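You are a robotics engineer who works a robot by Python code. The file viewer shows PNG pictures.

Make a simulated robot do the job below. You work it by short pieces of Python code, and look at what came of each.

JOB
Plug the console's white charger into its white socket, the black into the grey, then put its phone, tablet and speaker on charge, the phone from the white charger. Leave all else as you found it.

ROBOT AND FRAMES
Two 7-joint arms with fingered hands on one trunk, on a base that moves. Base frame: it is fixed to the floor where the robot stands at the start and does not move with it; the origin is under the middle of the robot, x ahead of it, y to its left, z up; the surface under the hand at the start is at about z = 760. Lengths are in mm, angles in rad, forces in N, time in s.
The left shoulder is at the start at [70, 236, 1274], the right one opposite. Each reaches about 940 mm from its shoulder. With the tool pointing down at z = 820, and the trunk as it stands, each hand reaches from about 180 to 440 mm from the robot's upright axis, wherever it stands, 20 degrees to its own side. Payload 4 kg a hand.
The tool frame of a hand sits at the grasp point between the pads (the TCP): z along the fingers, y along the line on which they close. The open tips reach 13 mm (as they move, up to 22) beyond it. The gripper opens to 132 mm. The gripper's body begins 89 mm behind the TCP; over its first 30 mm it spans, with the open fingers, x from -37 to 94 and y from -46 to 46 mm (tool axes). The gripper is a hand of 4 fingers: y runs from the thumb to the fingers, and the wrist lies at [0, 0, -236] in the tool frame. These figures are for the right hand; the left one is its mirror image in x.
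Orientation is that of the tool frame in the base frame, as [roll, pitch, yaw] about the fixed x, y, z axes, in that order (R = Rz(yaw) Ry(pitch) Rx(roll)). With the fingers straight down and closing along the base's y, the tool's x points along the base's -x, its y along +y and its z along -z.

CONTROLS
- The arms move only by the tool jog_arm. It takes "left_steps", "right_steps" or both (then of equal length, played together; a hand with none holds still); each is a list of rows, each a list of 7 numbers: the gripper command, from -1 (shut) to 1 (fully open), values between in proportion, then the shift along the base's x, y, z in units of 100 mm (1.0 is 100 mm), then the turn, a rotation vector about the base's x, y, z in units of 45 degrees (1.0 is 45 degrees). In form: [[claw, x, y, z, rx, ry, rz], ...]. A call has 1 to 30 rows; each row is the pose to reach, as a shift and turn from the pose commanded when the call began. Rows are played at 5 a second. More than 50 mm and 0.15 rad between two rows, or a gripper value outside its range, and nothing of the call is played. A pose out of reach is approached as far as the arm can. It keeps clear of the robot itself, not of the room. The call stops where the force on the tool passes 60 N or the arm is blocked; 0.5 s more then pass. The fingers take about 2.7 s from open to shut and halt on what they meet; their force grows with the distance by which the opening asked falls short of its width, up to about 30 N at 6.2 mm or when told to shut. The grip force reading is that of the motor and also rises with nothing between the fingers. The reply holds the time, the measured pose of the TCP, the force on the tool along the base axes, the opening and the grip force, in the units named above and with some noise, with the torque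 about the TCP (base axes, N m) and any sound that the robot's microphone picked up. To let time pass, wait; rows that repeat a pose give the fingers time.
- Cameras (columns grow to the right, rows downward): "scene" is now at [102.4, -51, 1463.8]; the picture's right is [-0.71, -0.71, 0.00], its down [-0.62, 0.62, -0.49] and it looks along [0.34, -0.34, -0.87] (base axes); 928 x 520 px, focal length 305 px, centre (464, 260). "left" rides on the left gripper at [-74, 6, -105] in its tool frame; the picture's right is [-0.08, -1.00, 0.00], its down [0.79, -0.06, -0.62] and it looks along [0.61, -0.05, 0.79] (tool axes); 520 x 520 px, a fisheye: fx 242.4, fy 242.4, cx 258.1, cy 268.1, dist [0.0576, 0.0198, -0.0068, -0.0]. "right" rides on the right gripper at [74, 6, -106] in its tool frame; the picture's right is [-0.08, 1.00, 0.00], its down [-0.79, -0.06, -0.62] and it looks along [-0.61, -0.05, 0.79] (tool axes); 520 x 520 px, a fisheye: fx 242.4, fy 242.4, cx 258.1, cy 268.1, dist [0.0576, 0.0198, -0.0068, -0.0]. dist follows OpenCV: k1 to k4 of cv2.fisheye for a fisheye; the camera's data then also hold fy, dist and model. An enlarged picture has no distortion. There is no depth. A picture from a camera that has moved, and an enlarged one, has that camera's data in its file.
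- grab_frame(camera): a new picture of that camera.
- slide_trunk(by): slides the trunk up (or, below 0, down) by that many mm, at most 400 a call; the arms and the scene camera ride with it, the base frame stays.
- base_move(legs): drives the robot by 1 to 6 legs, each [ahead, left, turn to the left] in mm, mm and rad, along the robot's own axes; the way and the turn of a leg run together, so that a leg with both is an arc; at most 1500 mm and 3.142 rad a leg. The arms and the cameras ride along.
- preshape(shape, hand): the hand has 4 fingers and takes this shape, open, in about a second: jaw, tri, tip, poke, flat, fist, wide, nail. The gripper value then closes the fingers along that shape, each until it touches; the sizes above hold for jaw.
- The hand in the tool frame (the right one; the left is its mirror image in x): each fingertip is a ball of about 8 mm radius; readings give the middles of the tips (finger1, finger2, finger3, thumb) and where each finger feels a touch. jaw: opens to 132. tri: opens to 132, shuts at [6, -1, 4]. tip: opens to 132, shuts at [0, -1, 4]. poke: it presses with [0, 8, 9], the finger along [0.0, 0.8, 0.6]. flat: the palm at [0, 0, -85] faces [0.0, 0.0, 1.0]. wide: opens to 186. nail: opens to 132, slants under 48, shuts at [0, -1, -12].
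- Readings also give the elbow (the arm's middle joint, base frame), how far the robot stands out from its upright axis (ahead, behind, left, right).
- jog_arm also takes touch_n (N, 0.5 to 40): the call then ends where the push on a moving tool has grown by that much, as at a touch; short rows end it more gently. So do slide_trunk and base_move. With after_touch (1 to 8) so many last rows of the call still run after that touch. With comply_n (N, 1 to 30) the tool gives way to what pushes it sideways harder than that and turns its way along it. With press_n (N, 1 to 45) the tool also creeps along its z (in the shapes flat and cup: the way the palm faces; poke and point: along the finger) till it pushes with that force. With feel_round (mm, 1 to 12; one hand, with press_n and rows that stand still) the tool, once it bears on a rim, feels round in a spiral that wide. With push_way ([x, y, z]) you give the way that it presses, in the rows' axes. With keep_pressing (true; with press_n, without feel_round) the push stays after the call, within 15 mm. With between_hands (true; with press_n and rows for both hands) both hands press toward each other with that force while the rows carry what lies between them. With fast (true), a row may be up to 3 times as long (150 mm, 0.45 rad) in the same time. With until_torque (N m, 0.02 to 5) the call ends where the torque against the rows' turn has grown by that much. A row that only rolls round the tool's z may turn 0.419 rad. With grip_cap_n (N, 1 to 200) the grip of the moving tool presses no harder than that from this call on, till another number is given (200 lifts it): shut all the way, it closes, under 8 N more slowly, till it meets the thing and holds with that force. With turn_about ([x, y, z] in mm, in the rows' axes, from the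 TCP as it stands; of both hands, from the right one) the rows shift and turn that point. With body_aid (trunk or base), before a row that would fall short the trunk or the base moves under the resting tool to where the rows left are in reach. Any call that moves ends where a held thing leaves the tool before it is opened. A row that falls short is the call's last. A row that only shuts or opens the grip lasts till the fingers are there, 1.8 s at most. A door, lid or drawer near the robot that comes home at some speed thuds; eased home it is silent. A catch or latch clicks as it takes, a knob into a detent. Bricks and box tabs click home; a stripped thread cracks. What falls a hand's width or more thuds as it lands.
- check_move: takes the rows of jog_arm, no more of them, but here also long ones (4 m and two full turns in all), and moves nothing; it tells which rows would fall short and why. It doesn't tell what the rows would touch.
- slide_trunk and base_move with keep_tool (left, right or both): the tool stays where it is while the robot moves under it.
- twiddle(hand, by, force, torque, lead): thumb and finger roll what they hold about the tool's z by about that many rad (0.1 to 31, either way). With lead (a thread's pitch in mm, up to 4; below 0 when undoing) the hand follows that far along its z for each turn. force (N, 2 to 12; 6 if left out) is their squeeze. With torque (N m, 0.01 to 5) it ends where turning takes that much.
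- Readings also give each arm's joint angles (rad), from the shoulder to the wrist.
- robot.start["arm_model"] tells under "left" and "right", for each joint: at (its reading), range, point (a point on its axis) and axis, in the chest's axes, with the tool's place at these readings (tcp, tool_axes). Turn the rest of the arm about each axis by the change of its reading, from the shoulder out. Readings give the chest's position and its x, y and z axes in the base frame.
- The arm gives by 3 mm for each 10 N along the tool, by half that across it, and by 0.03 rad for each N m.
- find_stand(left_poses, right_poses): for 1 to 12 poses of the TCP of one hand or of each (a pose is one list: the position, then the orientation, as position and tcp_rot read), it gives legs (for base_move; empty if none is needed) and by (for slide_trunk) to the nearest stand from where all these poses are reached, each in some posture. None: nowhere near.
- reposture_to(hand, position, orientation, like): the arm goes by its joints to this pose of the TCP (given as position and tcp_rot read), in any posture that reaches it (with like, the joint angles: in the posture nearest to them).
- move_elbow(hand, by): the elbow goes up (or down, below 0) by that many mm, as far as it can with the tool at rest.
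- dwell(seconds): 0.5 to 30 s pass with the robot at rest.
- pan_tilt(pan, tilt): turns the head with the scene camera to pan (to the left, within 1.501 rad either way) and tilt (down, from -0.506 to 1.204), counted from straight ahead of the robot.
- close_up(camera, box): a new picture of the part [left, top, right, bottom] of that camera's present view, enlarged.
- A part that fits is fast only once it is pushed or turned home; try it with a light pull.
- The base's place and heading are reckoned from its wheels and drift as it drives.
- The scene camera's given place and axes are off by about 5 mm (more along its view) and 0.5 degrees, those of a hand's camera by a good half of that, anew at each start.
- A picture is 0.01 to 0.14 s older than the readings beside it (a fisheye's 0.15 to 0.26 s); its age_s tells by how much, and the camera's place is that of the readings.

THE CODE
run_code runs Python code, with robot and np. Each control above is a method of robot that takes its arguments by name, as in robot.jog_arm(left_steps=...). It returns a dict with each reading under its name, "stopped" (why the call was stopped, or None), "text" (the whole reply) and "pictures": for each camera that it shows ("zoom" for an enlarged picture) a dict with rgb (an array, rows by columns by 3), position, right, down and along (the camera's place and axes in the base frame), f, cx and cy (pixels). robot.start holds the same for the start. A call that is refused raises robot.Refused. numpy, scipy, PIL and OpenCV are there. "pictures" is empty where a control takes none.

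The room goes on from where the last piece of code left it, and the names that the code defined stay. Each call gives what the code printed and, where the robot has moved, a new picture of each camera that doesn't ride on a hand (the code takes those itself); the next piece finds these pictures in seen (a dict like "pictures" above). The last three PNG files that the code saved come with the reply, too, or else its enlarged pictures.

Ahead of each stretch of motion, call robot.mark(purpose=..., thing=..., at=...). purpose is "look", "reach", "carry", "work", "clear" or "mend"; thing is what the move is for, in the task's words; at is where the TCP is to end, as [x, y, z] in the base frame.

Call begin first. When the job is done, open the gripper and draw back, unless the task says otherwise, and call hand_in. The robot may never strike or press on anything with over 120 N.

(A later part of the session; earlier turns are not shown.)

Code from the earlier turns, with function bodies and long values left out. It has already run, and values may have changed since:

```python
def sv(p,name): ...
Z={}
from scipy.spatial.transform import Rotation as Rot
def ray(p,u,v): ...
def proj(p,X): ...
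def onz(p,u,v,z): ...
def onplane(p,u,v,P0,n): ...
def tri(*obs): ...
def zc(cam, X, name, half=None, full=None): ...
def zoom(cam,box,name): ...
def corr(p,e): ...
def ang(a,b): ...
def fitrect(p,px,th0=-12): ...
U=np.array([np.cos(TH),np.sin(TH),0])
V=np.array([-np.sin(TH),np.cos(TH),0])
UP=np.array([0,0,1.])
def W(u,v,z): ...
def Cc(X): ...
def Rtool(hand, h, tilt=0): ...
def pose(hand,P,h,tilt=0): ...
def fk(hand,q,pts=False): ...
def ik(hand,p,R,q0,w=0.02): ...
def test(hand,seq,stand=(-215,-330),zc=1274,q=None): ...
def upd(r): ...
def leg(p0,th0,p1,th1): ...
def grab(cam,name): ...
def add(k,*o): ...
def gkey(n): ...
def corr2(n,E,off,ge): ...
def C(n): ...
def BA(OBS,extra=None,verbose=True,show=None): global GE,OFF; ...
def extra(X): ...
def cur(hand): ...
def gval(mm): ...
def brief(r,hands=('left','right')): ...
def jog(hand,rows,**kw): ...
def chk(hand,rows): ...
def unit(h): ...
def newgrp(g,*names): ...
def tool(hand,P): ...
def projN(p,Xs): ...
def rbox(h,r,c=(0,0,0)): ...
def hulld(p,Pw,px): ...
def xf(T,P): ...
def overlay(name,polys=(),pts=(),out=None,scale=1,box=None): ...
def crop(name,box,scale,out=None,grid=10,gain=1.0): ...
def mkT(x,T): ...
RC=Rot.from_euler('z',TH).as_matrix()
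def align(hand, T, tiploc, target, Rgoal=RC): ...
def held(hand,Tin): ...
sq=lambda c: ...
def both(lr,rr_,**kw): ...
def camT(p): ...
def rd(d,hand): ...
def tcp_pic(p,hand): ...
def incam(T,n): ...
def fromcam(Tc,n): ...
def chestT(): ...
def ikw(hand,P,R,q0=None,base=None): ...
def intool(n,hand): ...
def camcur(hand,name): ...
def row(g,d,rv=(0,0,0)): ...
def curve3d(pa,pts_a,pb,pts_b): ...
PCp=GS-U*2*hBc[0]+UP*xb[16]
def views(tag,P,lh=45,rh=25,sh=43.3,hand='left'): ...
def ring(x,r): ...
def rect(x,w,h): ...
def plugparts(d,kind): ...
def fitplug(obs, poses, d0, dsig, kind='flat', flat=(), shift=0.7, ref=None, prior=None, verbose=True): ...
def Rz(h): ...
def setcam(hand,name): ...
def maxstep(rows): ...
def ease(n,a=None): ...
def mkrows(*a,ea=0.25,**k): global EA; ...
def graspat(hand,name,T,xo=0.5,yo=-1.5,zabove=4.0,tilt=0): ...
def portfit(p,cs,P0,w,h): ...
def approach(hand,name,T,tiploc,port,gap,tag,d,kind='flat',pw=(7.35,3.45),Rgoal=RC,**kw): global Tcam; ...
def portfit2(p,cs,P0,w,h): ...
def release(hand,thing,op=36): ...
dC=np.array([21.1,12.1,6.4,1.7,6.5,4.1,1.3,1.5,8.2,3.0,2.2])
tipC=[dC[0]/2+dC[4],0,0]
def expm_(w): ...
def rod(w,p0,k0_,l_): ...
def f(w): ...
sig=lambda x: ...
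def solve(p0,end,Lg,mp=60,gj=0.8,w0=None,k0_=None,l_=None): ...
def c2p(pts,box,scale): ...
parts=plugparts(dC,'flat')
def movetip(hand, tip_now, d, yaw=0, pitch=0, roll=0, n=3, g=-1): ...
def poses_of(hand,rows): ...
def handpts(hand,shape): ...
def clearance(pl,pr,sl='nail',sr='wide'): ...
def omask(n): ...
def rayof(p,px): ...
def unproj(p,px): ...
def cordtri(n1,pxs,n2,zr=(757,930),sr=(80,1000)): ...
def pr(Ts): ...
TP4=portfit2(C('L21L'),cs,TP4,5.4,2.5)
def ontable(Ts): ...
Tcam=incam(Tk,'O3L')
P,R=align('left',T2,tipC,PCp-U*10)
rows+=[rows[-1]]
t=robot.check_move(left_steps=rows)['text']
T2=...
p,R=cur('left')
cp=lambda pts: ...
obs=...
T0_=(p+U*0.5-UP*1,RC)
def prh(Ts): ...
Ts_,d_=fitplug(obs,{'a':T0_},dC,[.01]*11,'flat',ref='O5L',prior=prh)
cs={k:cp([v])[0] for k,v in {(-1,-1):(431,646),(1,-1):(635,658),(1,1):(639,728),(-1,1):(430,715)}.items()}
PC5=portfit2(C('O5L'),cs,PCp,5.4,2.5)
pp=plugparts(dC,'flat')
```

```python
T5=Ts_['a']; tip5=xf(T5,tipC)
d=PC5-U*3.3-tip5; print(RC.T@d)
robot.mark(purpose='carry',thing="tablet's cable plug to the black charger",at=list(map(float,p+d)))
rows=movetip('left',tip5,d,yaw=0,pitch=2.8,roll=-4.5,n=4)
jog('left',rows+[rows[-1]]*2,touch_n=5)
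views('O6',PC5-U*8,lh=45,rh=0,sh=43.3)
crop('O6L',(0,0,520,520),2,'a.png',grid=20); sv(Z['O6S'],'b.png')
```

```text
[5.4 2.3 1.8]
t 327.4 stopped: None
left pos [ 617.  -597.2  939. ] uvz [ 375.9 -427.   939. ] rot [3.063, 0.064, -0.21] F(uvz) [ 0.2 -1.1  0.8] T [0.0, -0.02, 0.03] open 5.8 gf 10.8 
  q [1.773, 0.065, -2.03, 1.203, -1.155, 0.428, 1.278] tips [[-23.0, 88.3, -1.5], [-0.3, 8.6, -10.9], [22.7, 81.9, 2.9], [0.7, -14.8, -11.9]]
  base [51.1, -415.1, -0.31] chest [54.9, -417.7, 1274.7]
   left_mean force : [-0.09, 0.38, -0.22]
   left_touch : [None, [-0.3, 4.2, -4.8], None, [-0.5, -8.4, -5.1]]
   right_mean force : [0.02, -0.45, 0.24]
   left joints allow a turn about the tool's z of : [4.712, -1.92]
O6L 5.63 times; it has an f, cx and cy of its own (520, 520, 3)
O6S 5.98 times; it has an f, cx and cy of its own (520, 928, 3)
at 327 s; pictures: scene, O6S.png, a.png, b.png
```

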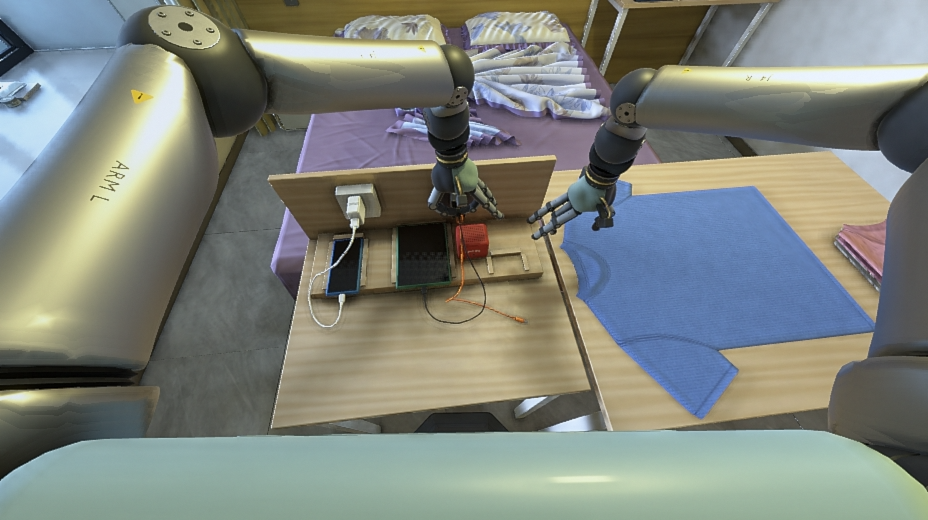

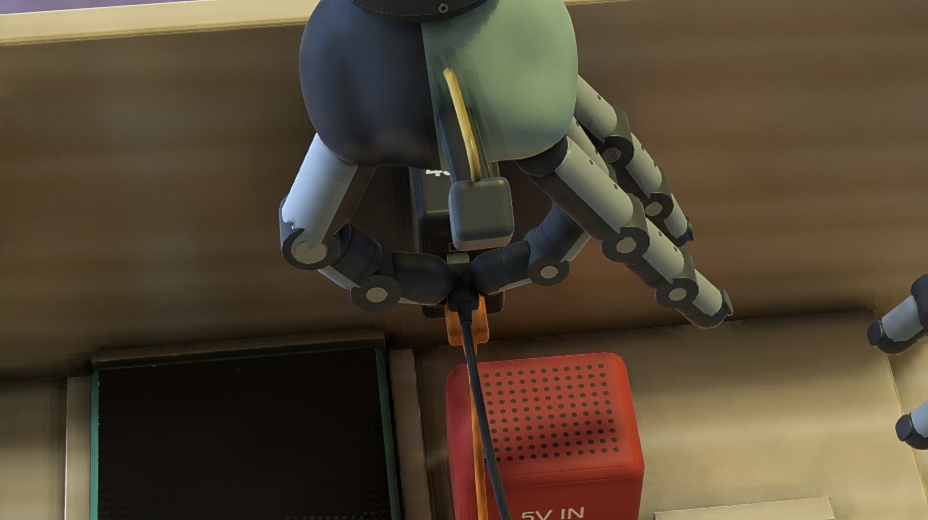

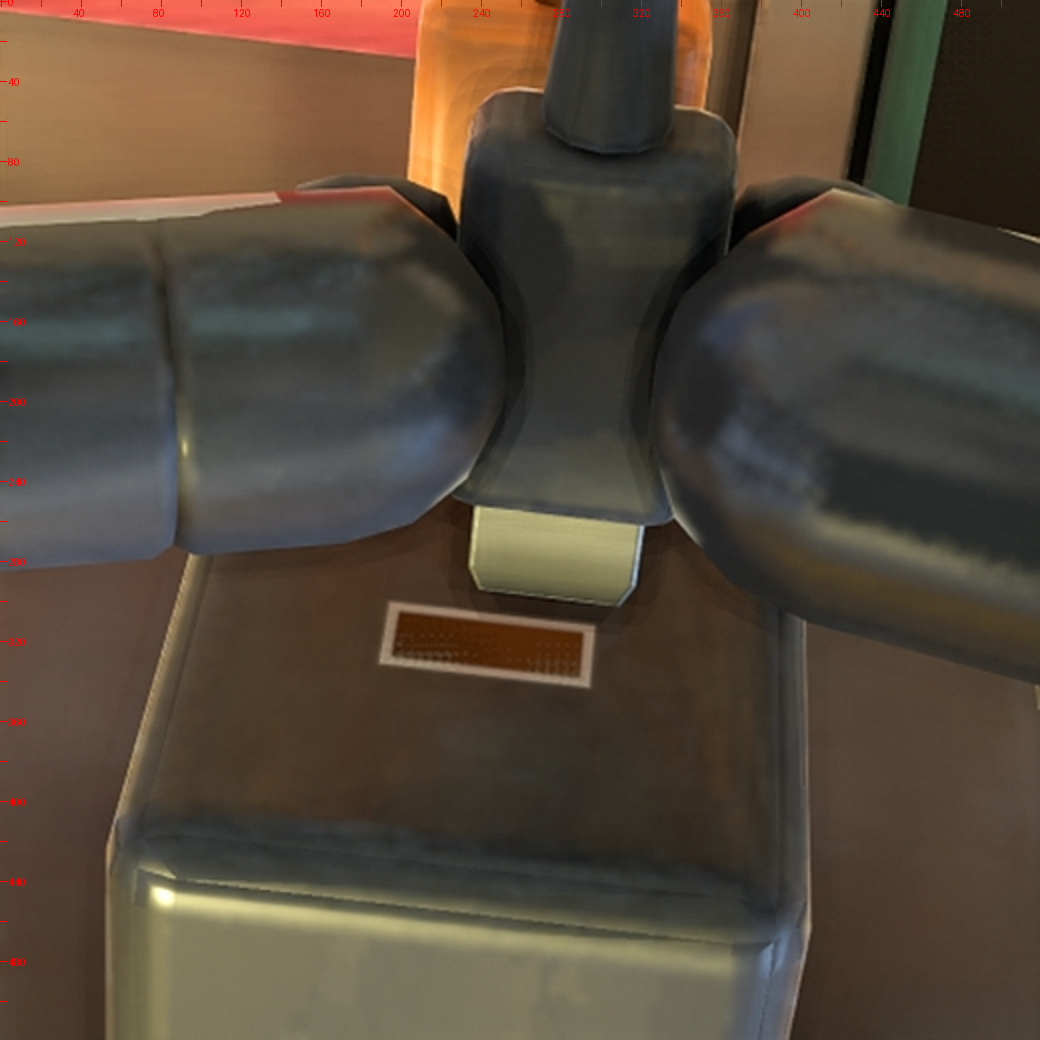

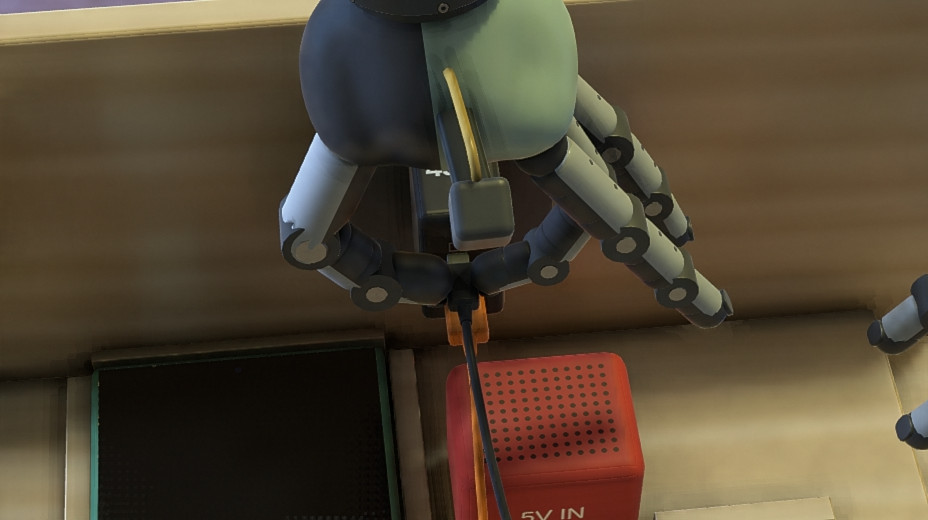

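```python
setcam('left','O6L'); p,R=cur('left'); print(Cc(p))
obs={'O6L':('a',{'B':cp([(540,89),(500,90),(476,108),(465,160),(680,106),(714,114),(734,145),(455,495),(476,504),(560,514),(645,524)]),
 'M':cp([(474,515),(470,565),(481,589),(550,597),(620,605),(638,579),(643,532)]),
 'S':cp([(557,5),(545,122),(676,10),(672,128)])})}
Ts_,d_=fitplug(obs,{'a':(p+U*3,RC)},dC,[.01]*11,'flat',ref='O6L',prior=prh)
cs={k:cp([v])[0] for k,v in {(-1,-1):(390,601),(1,-1):(595,624),(1,1):(590,688),(-1,1):(379,663)}.items()}
PC6=portfit2(C('O6L'),cs,PC5,5.4,2.5)
views('O7',PC5-U*8,lh=45,rh=0,sh=0)
overlay('O7L',[xf(Ts_['a'],pp[k]) for k in pp],[PC6],out='a.png',scale=2)
```

```text
[ 375.2 -426.5  941. ]
dims [21.1 12.1  6.4  1.7  6.5  4.1  1.3  1.5  8.2  3.   2.2]
shifts {('left', 'gO6'): [0.0, 0.0, 0.0]}
{'O6LB': [-0.0, -1.2, 0.8, 0.3, -0.3, -0.8, -0.1, -1.1, -0.6, -0.7, -0.9], 'O6LM': [1.1, 0.8, 1.7, -0.4, 1.1, 1.2, 0.5], 'O6LS': [2.3, -0.8, 1.1, 0.8]}
a [ 378.4 -424.3  940.7] rpy [ 0.7 -0.3  0.4] tip [ 395.5 -424.2  940.7] sd [0.4 0.1 0.6] [1.2 0.8 0.2]
port [ 399.1 -427.1  941. ] [ 0.1 -0.3  0.3  0.5 -0.   0.  -0.3 -0.2  0.5 -0.5 -0.3]
O7L 5.63 times; it has an f, cx and cy of its own (520, 520, 3)
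at 327 s; pictures: O7L.png, a.png
```

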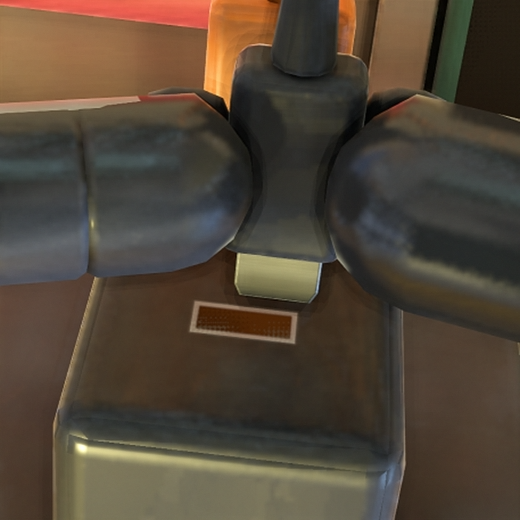

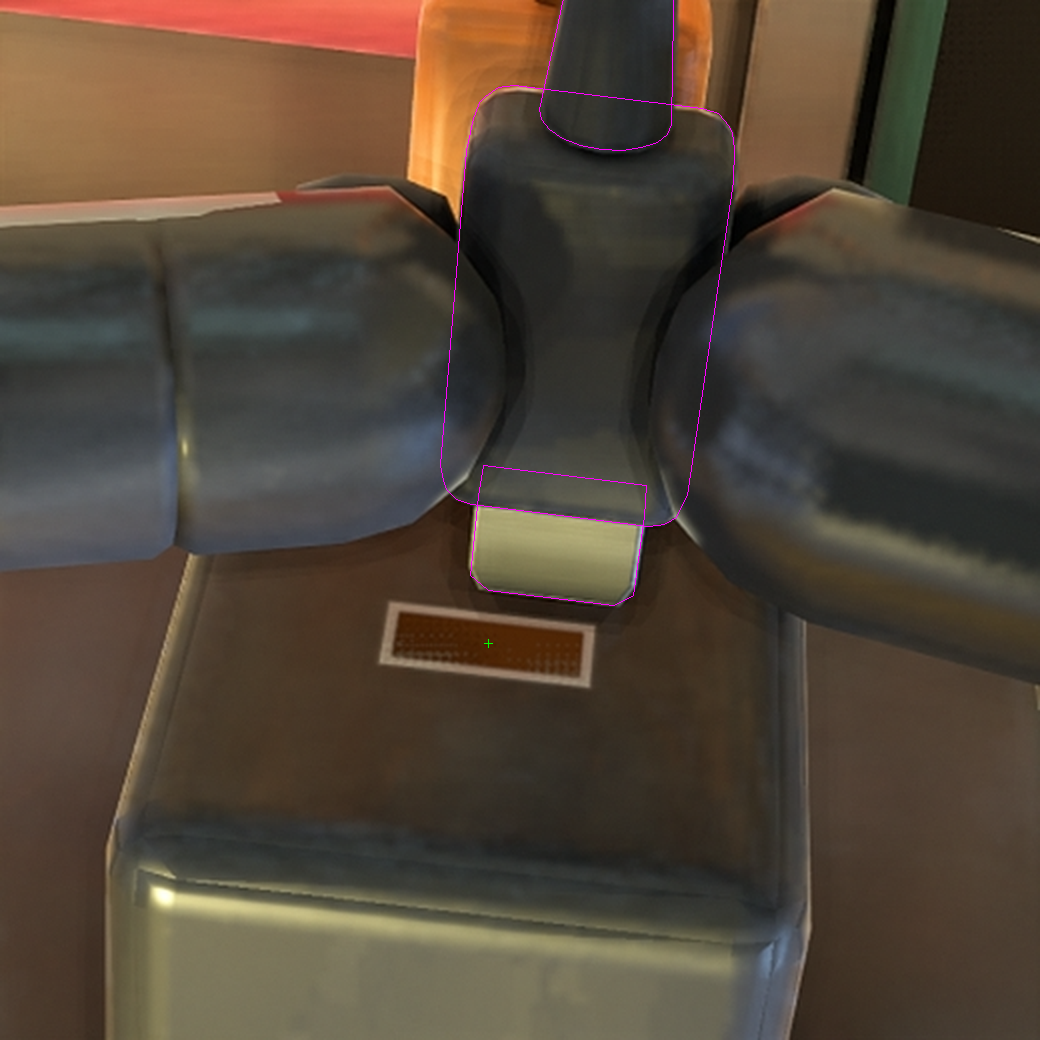

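```python
T6=Ts_['a']; tip6=xf(T6,tipC)
d=PC6-U*2.6-tip6; print(RC.T@d)
robot.mark(purpose='carry',thing="tablet's cable plug to the black charger",at=list(map(float,p+d)))
rows=movetip('left',tip6,d,yaw=0,pitch=0,roll=0,n=2)
jog('left',rows+[rows[-1]]*3,touch_n=4)
views('O8',PC5-U*8,lh=45,rh=0,sh=0)
crop('O8L',(0,0,520,520),2,'a.png',grid=20)
```

```text
[ 1.  -2.9  0.3]
t 328.6 stopped: None
left pos [ 618.5 -600.5  939.8] uvz [ 378.1 -429.9  939.8] rot [3.063, 0.064, -0.21] F(uvz) [ 0.5  0.3 -0.4] T [0.03, -0.01, 0.02] open 5.8 gf 11.0 
  q [1.772, 0.052, -2.032, 1.187, -1.157, 0.433, 1.274] tips [[-23.0, 88.3, -1.5], [-0.3, 8.6, -10.9], [22.7, 81.9, 2.9], [0.7, -14.8, -11.9]]
  base [51.1, -415.1, -0.31] chest [55.0, -417.7, 1274.7]
   left_mean force : [0.1, -0.09, 0.06]
   left_touch : [None, [0.9, 4.0, -4.3], None, [0.2, -7.4, -5.3]]
   right_mean force : [0.37, 0.34, -0.1]
   left joints allow a turn about the tool's z of : [4.712, -1.92]
O8L 5.63 times; it has an f, cx and cy of its own (520, 520, 3)
at 329 s; pictures: scene, O8L.png, a.png
```

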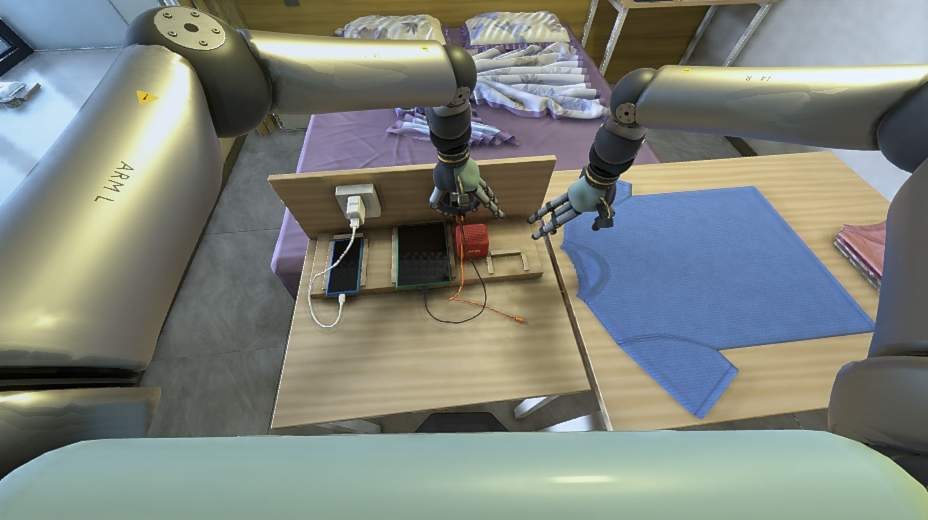

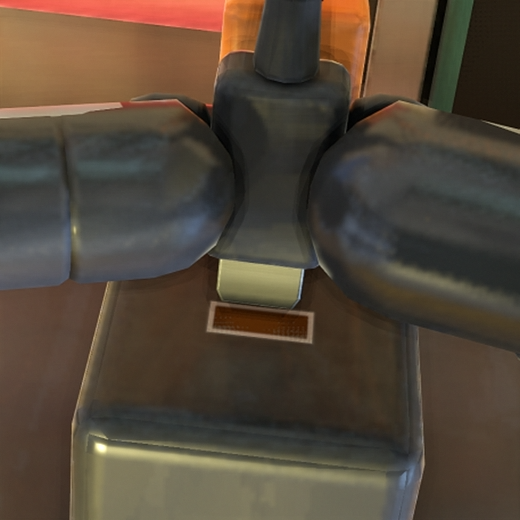

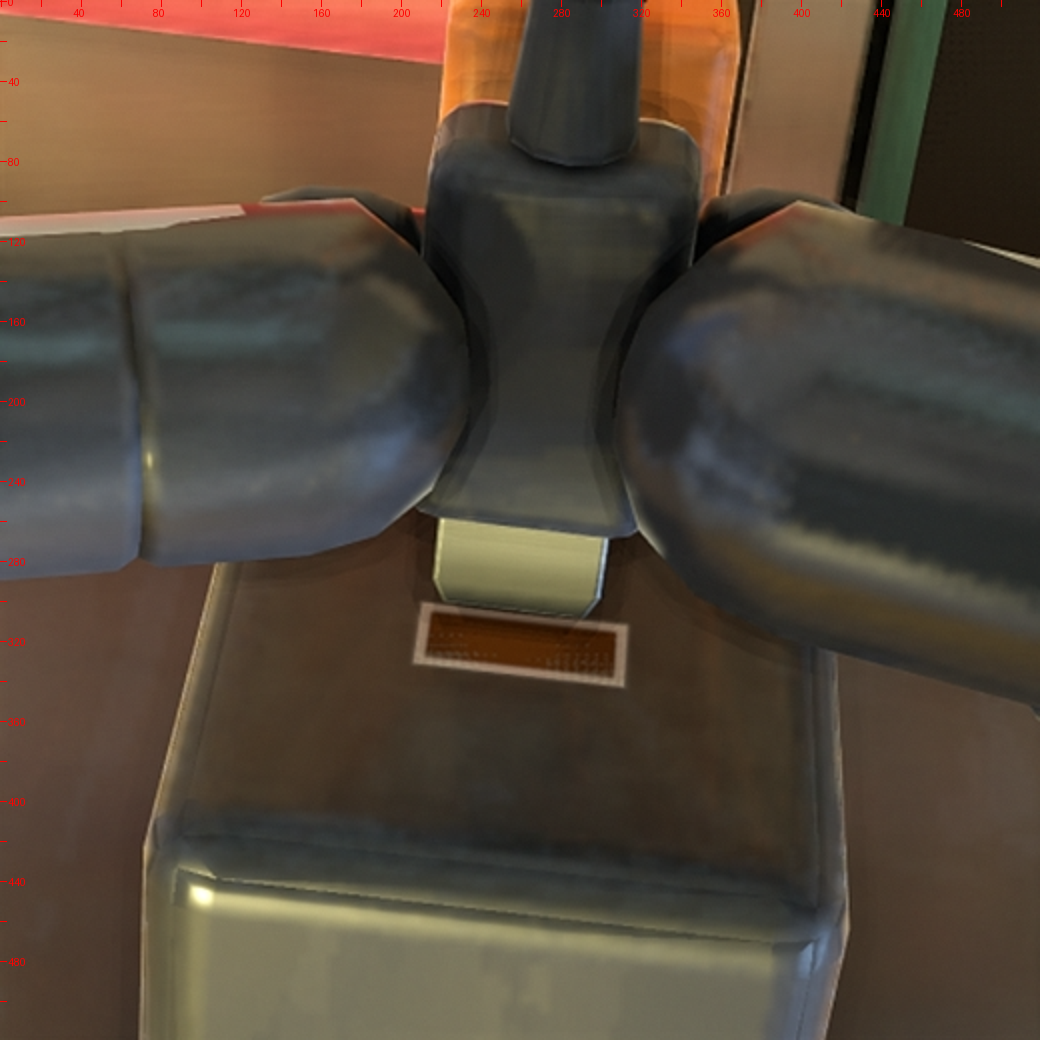

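```python
p,R=cur('left')
robot.mark(purpose='work',thing="tablet's cable plug into the black charger",at=list(map(float,p+U*9)))
jog('left',[row(-1,U*1.5)]*6,press_n=3.5,push_way=list(map(float,U)))
views('O9',PC5-U*8,lh=45,rh=0,sh=0)
crop('O9L',(0,0,520,520),2,'a.png',grid=20)
```

```text
t 330.0 stopped: None
left pos [ 621.7 -601.   941.2] uvz [ 381.3 -429.7  941.2] rot [3.061, 0.066, -0.21] F(uvz) [-3.2  0.8 -0.2] T [0.02, 0.01, -0.01] open 4.8 gf 10.9 
  q [1.772, 0.044, -2.039, 1.161, -1.159, 0.447, 1.258] tips [[-23.0, 88.3, -1.5], [-0.3, 8.6, -10.9], [22.7, 81.9, 2.9], [-0.2, -13.5, -11.9]]
  base [51.0, -415.1, -0.31] chest [54.5, -417.5, 1274.7]
   left_mean force : [-1.89, 1.04, -0.05]
   left_touch : [None, [-0.5, 3.7, -4.1], None, [-0.1, -7.6, -4.6]]
   right_mean force : [0.25, 0.08, -0.16]
   left joints allow a turn about the tool's z of : [4.712, -1.92]
O9L 5.66 times; it has an f, cx and cy of its own (520, 520, 3)
at 330 s; pictures: scene, O9L.png, a.png
```

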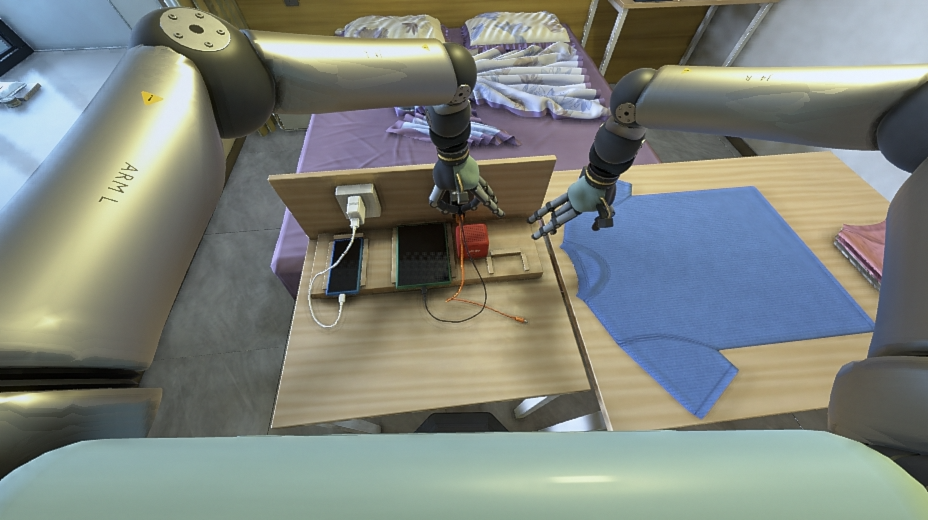

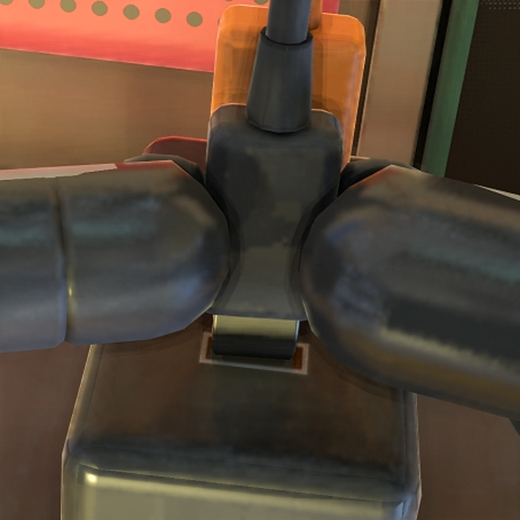

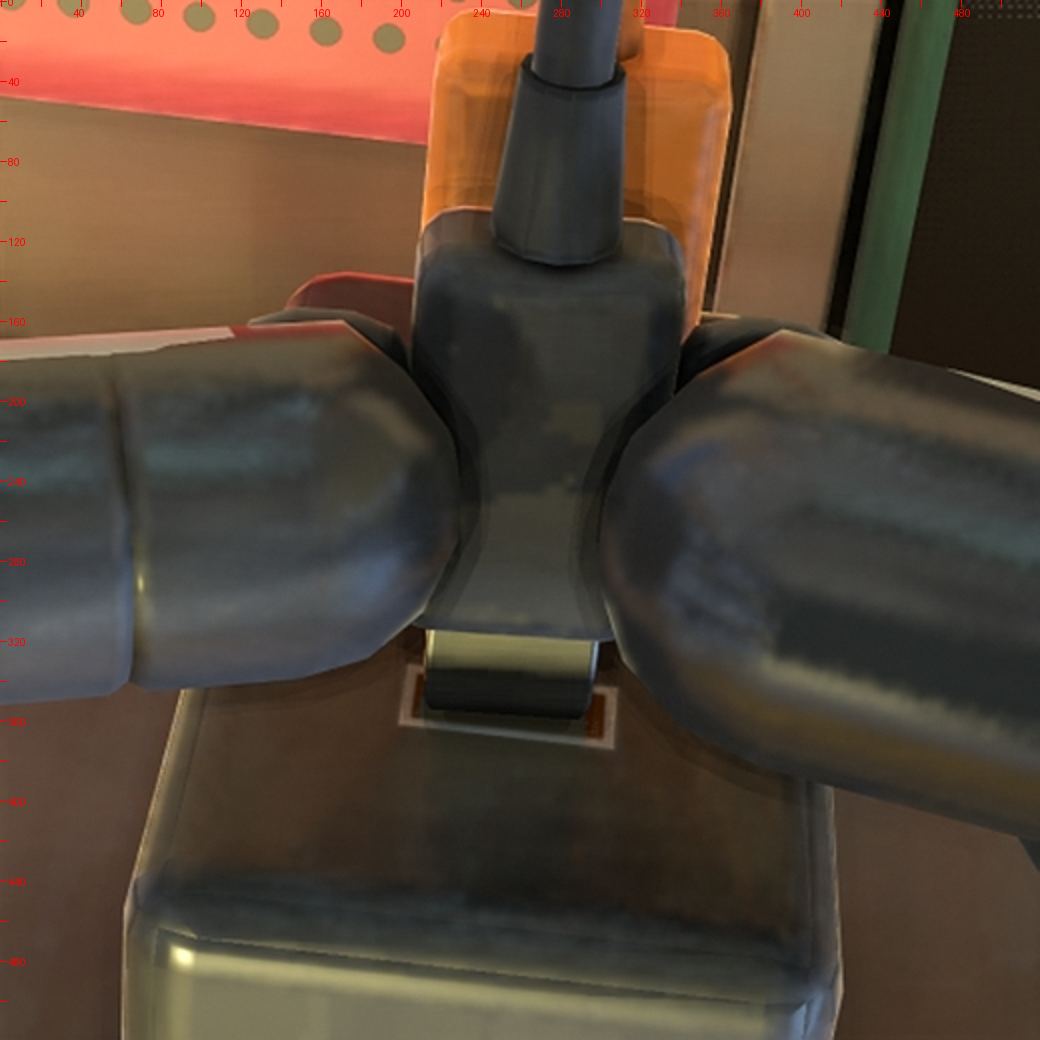

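```python
setcam('left','O9L'); p,R=cur('left'); print(Cc(p))
crop('O9L',(180,290,330,400),7,'b.png',grid=10,gain=1.8)
obs={'O9L':('a',{'B':cp([(488,207),(452,209),(425,224),(416,280),(630,218),(662,224),(681,250),(412,622),(432,628),(515,634),(600,640)]),
 'M':cp([(426,640),(424,685),(432,707),(505,712),(578,716),(594,695),(598,650)]),
 'S':cp([(522,68),(492,222),(626,72),(623,235)])})}
Ts_,d_=fitplug(obs,{'a':(p+U*3,RC)},dC,[.01]*11,'flat',ref='O9L',prior=prh)
cs={k:cp([v])[0] for k,v in {(-1,-1):(408,663),(1,-1):(618,688),(1,1):(613,748),(-1,1):(398,724)}.items()}
PC9=portfit2(C('O9L'),cs,PC6,5.4,2.5)
overlay('O9L',[xf(Ts_['a'],pp[k]) for k in pp],[PC9],out='a.png',scale=2)
```

```text
[ 382.4 -428.   942. ]
dims [21.1 12.1  6.4  1.7  6.5  4.1  1.3  1.5  8.2  3.   2.2]
shifts {('left', 'gO9'): [-0.0, -0.0, 0.0]}
{'O9LB': [0.6, -0.8, 0.5, 0.0, 0.0, -0.4, -0.8, -1.0, -0.4, -0.0, 0.4], 'O9LM': [0.9, 0.6, 1.1, -1.6, 0.8, 1.4, 0.4], 'O9LS': [0.3, -0.6, 0.4, -0.1]}
a [ 384.5 -426.   941.5] rpy [-4.4  1.1  0.5] tip [ 401.6 -425.8  941.1] sd [0.4 0.1 0.7] [1.1 0.9 0.1]
port [ 401.4 -425.6  940.9] [-0.1 -0.1 -0.3 -0.4  0.5  0.5 -0.  -0.1  1.   0.4 -0. ]
at 330 s; pictures: b.png, a.png
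```

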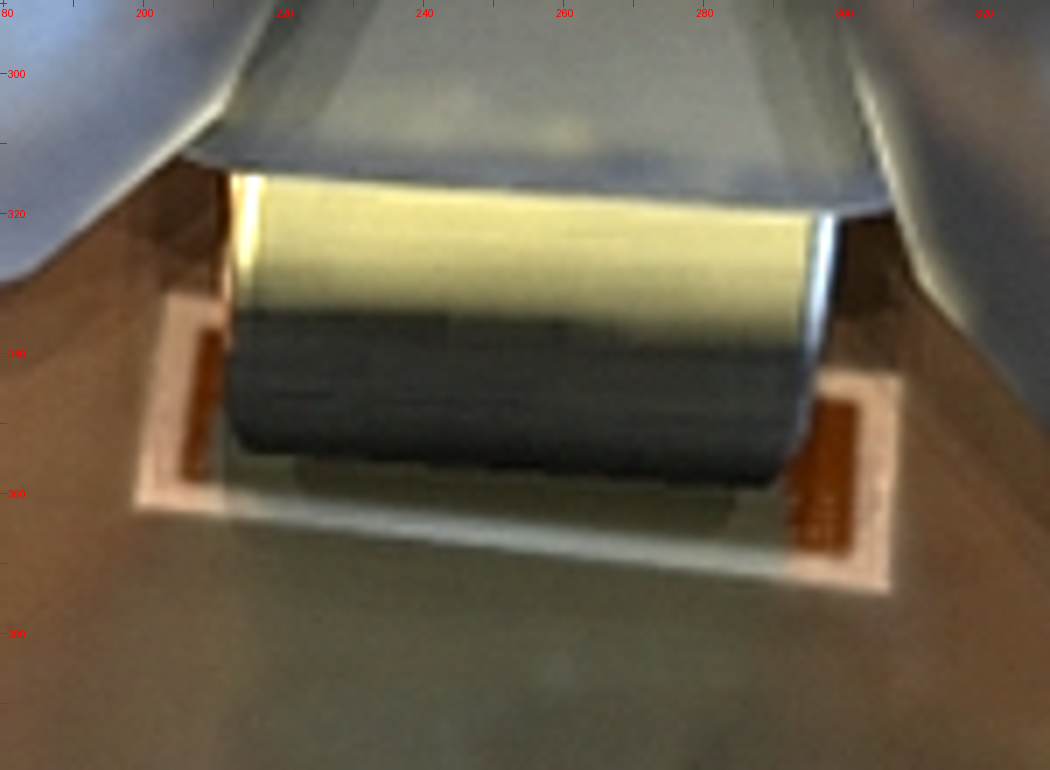

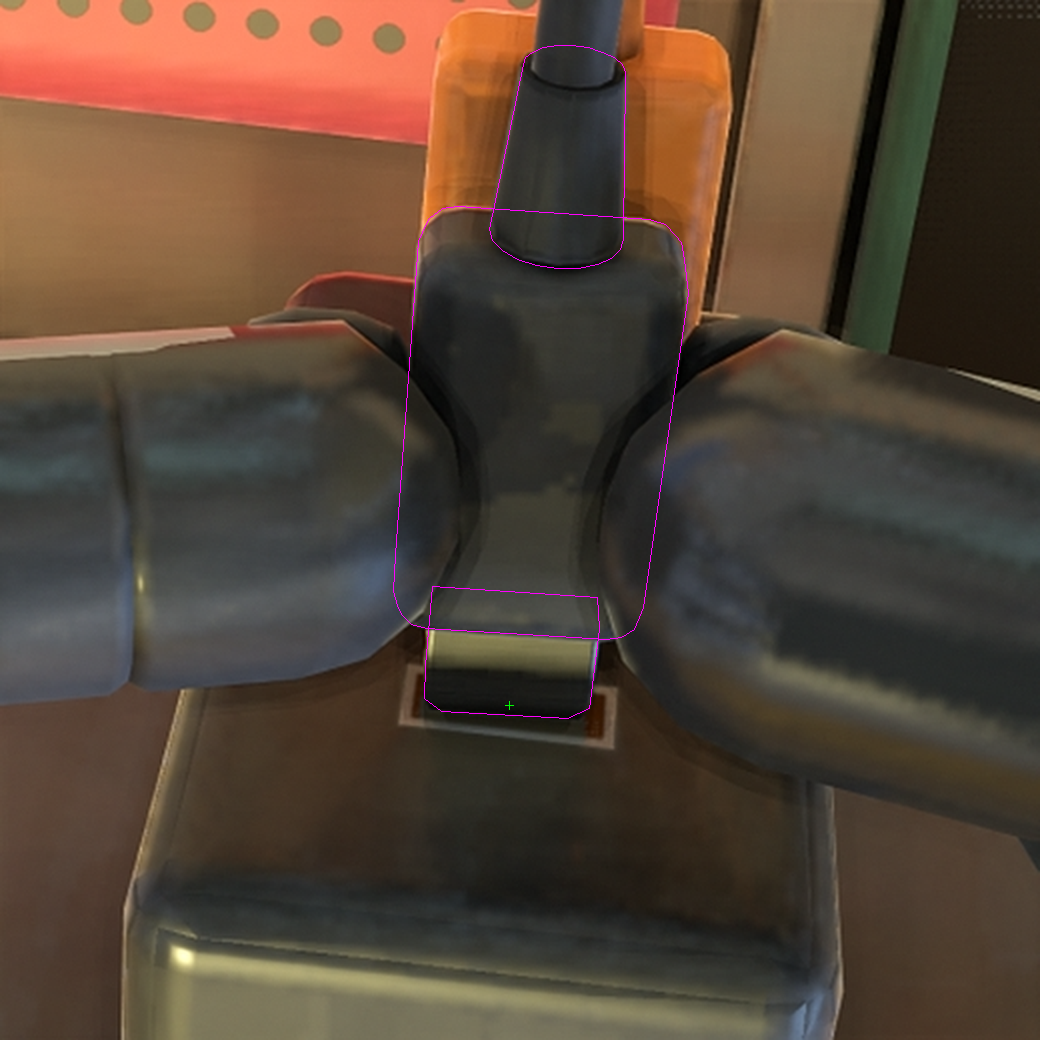

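```python
T9=Ts_['a']; tip9=xf(T9,tipC)
robot.mark(purpose='work',thing="tablet's cable plug into the black charger",at=list(map(float,p+U*7)))
rows=movetip('left',tip9,V*0.2,yaw=0,pitch=-0.5,roll=4.2,n=4)
jog('left',rows+[rows[-1]]*4,press_n=4,push_way=list(map(float,U)))
views('O10',PC5-U*8,lh=45,rh=0,sh=0)
crop('O10L',(0,0,520,520),2,'a.png',grid=20,gain=1.4)
```

```text
t 331.8 stopped: None
left pos [ 622.1 -601.1  940.8] uvz [ 381.7 -429.7  940.8] rot [3.132, 0.055, -0.206] F(uvz) [-3.6  0.9  0.5] T [-0.01, 0.01, 0.03] open 4.8 gf 11.7 
  q [1.778, -0.03, -2.077, 1.094, -1.206, 0.469, 1.248] tips [[-23.0, 88.3, -1.5], [-0.3, 8.6, -10.9], [22.7, 81.9, 2.9], [-0.2, -13.5, -11.9]]
  base [51.0, -415.1, -0.31] chest [54.4, -416.8, 1274.5]
   left_mean force : [-3.94, 2.11, 0.4]
   left_touch : [None, [-2.1, 4.3, -4.0], None, [1.1, -8.1, -3.1]]
   right_mean force : [0.14, -0.28, -0.16]
   left joints allow a turn about the tool's z of : [4.538, -1.92]
O10L 5.65 times; it has an f, cx and cy of its own (520, 520, 3)
at 332 s; pictures: scene, O10L.png, a.png
```

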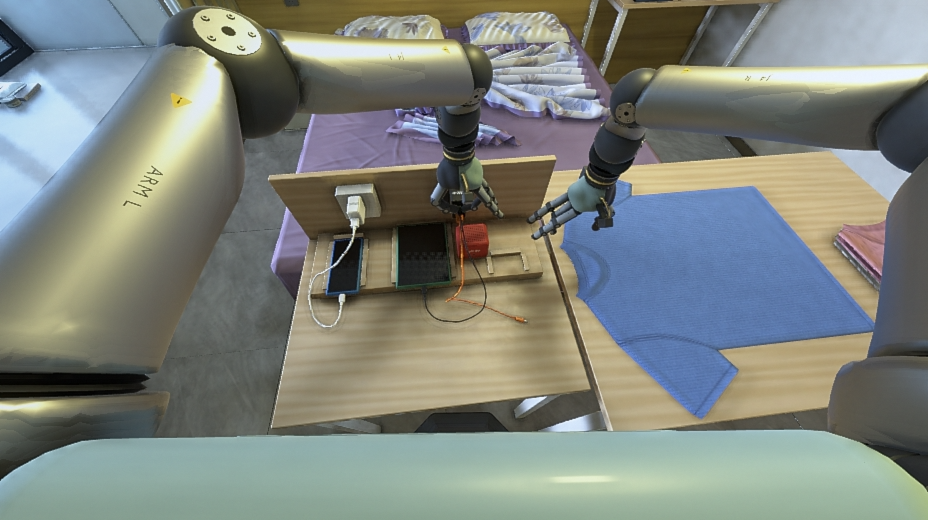

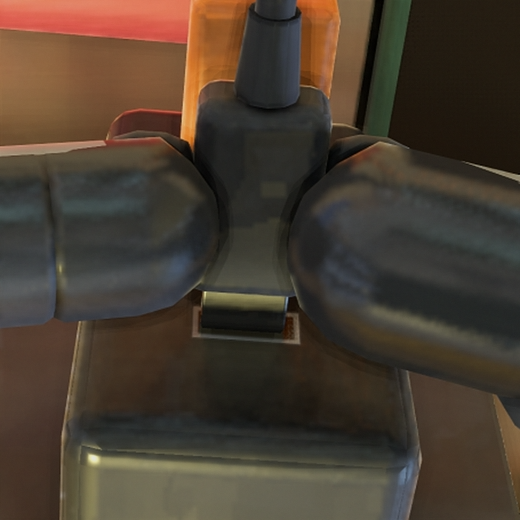

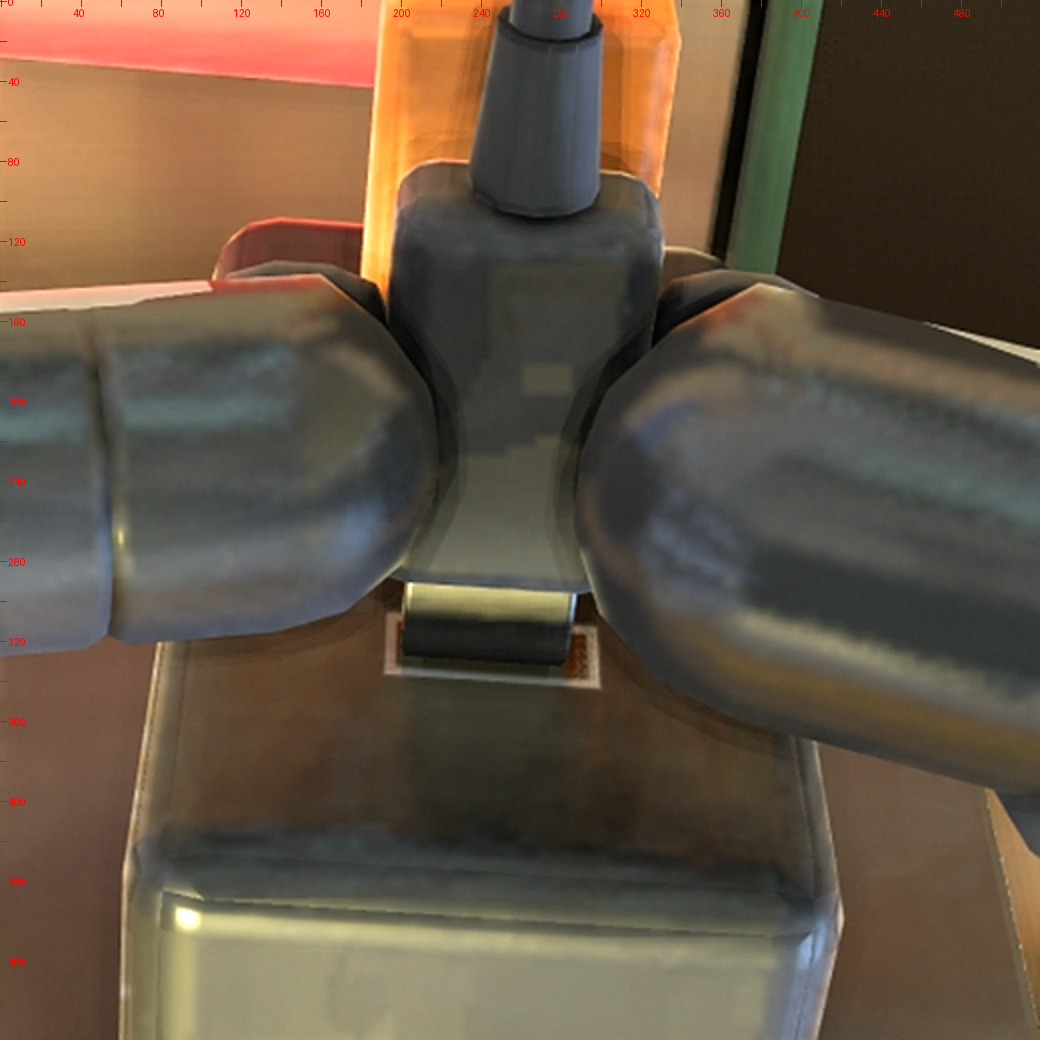

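```python
p,R=cur('left')
robot.mark(purpose='work',thing="tablet's cable plug into the black charger",at=list(map(float,p+U*6)))
jog('left',[row(-1,V*0.3)]*3,press_n=5,push_way=list(map(float,U)),grip_cap_n=22)
r=jog('left',[row(-1,V*0)]*7,press_n=12,push_way=list(map(float,U)))
print(r['text'][-400:])
views('O11',PC5-U*8,lh=45,rh=0,sh=0)
crop('O11L',(0,0,520,520),2,'a.png',grid=20,gain=1.4)
```

```text
t 332.9 stopped: None
left pos [ 622.2 -601.   941.1] uvz [ 381.8 -429.6  941.1] rot [3.132, 0.055, -0.208] F(uvz) [-4.2  1.3  0.3] T [-0.01, -0.01, 0.0] open 3.0 gf 22.0 
  q [1.778, -0.028, -2.077, 1.096, -1.206, 0.469, 1.246] tips [[-23.5, 83.6, 1.5], [-0.2, 9.1, -10.0], [22.9, 77.5, 4.0], [-0.2, -13.5, -11.9]]
  base [51.0, -415.1, -0.31] chest [54.2, -416.9, 1274.5]
   left_mean force : [-4.3, 1.17, 0.81]
   left_touch : [None, [-1.0, 4.8, -3.7], None, [0.0, -7.2, -3.1]]
   right_mean force : [-0.23, -0.01, -0.15]
   left joints allow a turn about the tool's z of : [4.538, -1.92]
t 334.8 stopped: None
left pos [ 626.5 -601.3  939.7] uvz [ 386.1 -429.   939.7] rot [3.134, 0.061, -0.208] F(uvz) [-7.1  1.5  1.3] T [0.02, 0.02, 0.07] open 2.1 gf 22.1 
  q [1.773, -0.042, -2.089, 1.061, -1.208, 0.487, 1.227] tips [[-23.1, 77.9, 2.5], [-0.2, 9.1, -10.0], [22.9, 77.5, 4.0], [-0.2, -13.5, -11.9]]
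  base [51.1, -415.1, -0.31] chest [54.2, -416.7, 1274.5]
   left_mean force : [-8.9, 2.77, 1.54]
   left_touch : [None, [1.1, 3.4, -3.3], None, [0.9, -8.0, -3.0]]
   right_mean force : [0.05, -0.05, 0.0]
   left joints allow a turn about the tool's z of : [4.538, -1.92]
4, 0.775]
right_elbow: [259.4, -927.9, 1328.6]
left joints allow a turn about the tool's z of: [4.538, -1.92]
trunk travel left (down, up): [-752.0, 188.0]
robot x, y, heading: [51.1, -415.1, -0.31]
stands out: [674.0, 288.0, 300.0, 512.0]
chest position: [54.2, -416.7, 1274.5]
chest axes: [[0.9532, -0.3025, -0.0035], [0.3025, 0.9532, 0.0011], [0.003, -0.0022, 1.0]]
head pan, tilt: [-0.002, 1.002]
O11L 5.66 times; it has an f, cx and cy of its own (520, 520, 3)
at 335 s; pictures: scene, O11L.png, a.png
```

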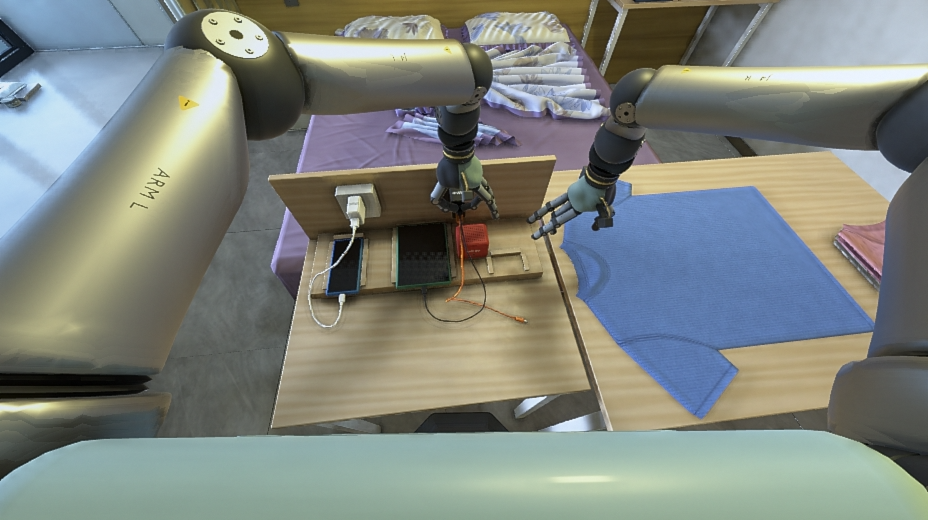

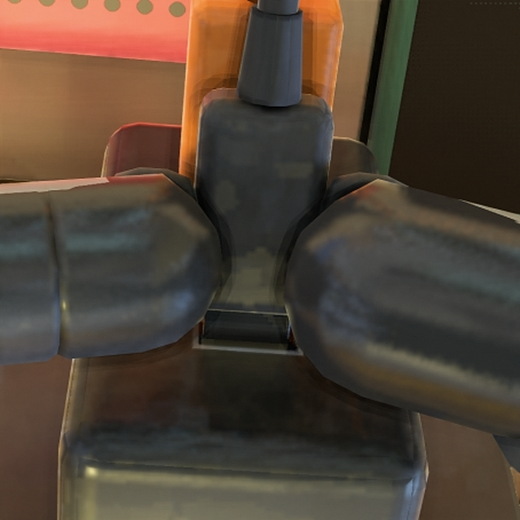

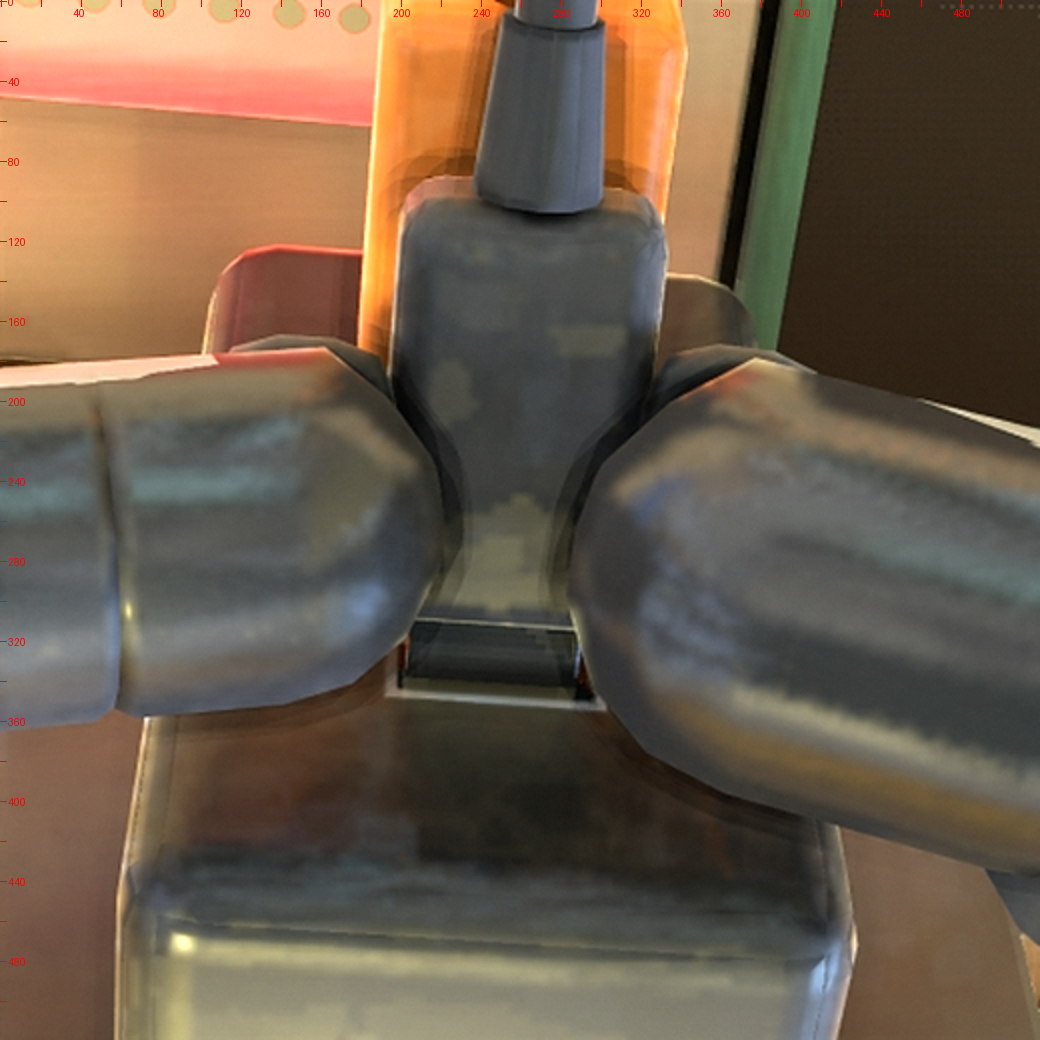

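```python
views('O12',PC5-U*8,lh=45,rh=0,sh=43.3)
setcam('left','O12L'); p,R=cur('left'); print(Cc(p))
crop('O12L',(170,0,360,190),5,'a.png',grid=10,gain=1.6)
crop('O12L',(170,230,360,400),5,'b.png',grid=10,gain=2.2)
crop('O12S',(380,170,560,370),5,'c.png',grid=10,gain=1.6)
```

```text
O12L 5.66 times; it has an f, cx and cy of its own (520, 520, 3)
O12S 5.98 times; it has an f, cx and cy of its own (520, 928, 3)
[ 385.2 -428.7  941.3]
at 335 s; pictures: a.png, b.png, c.png
```

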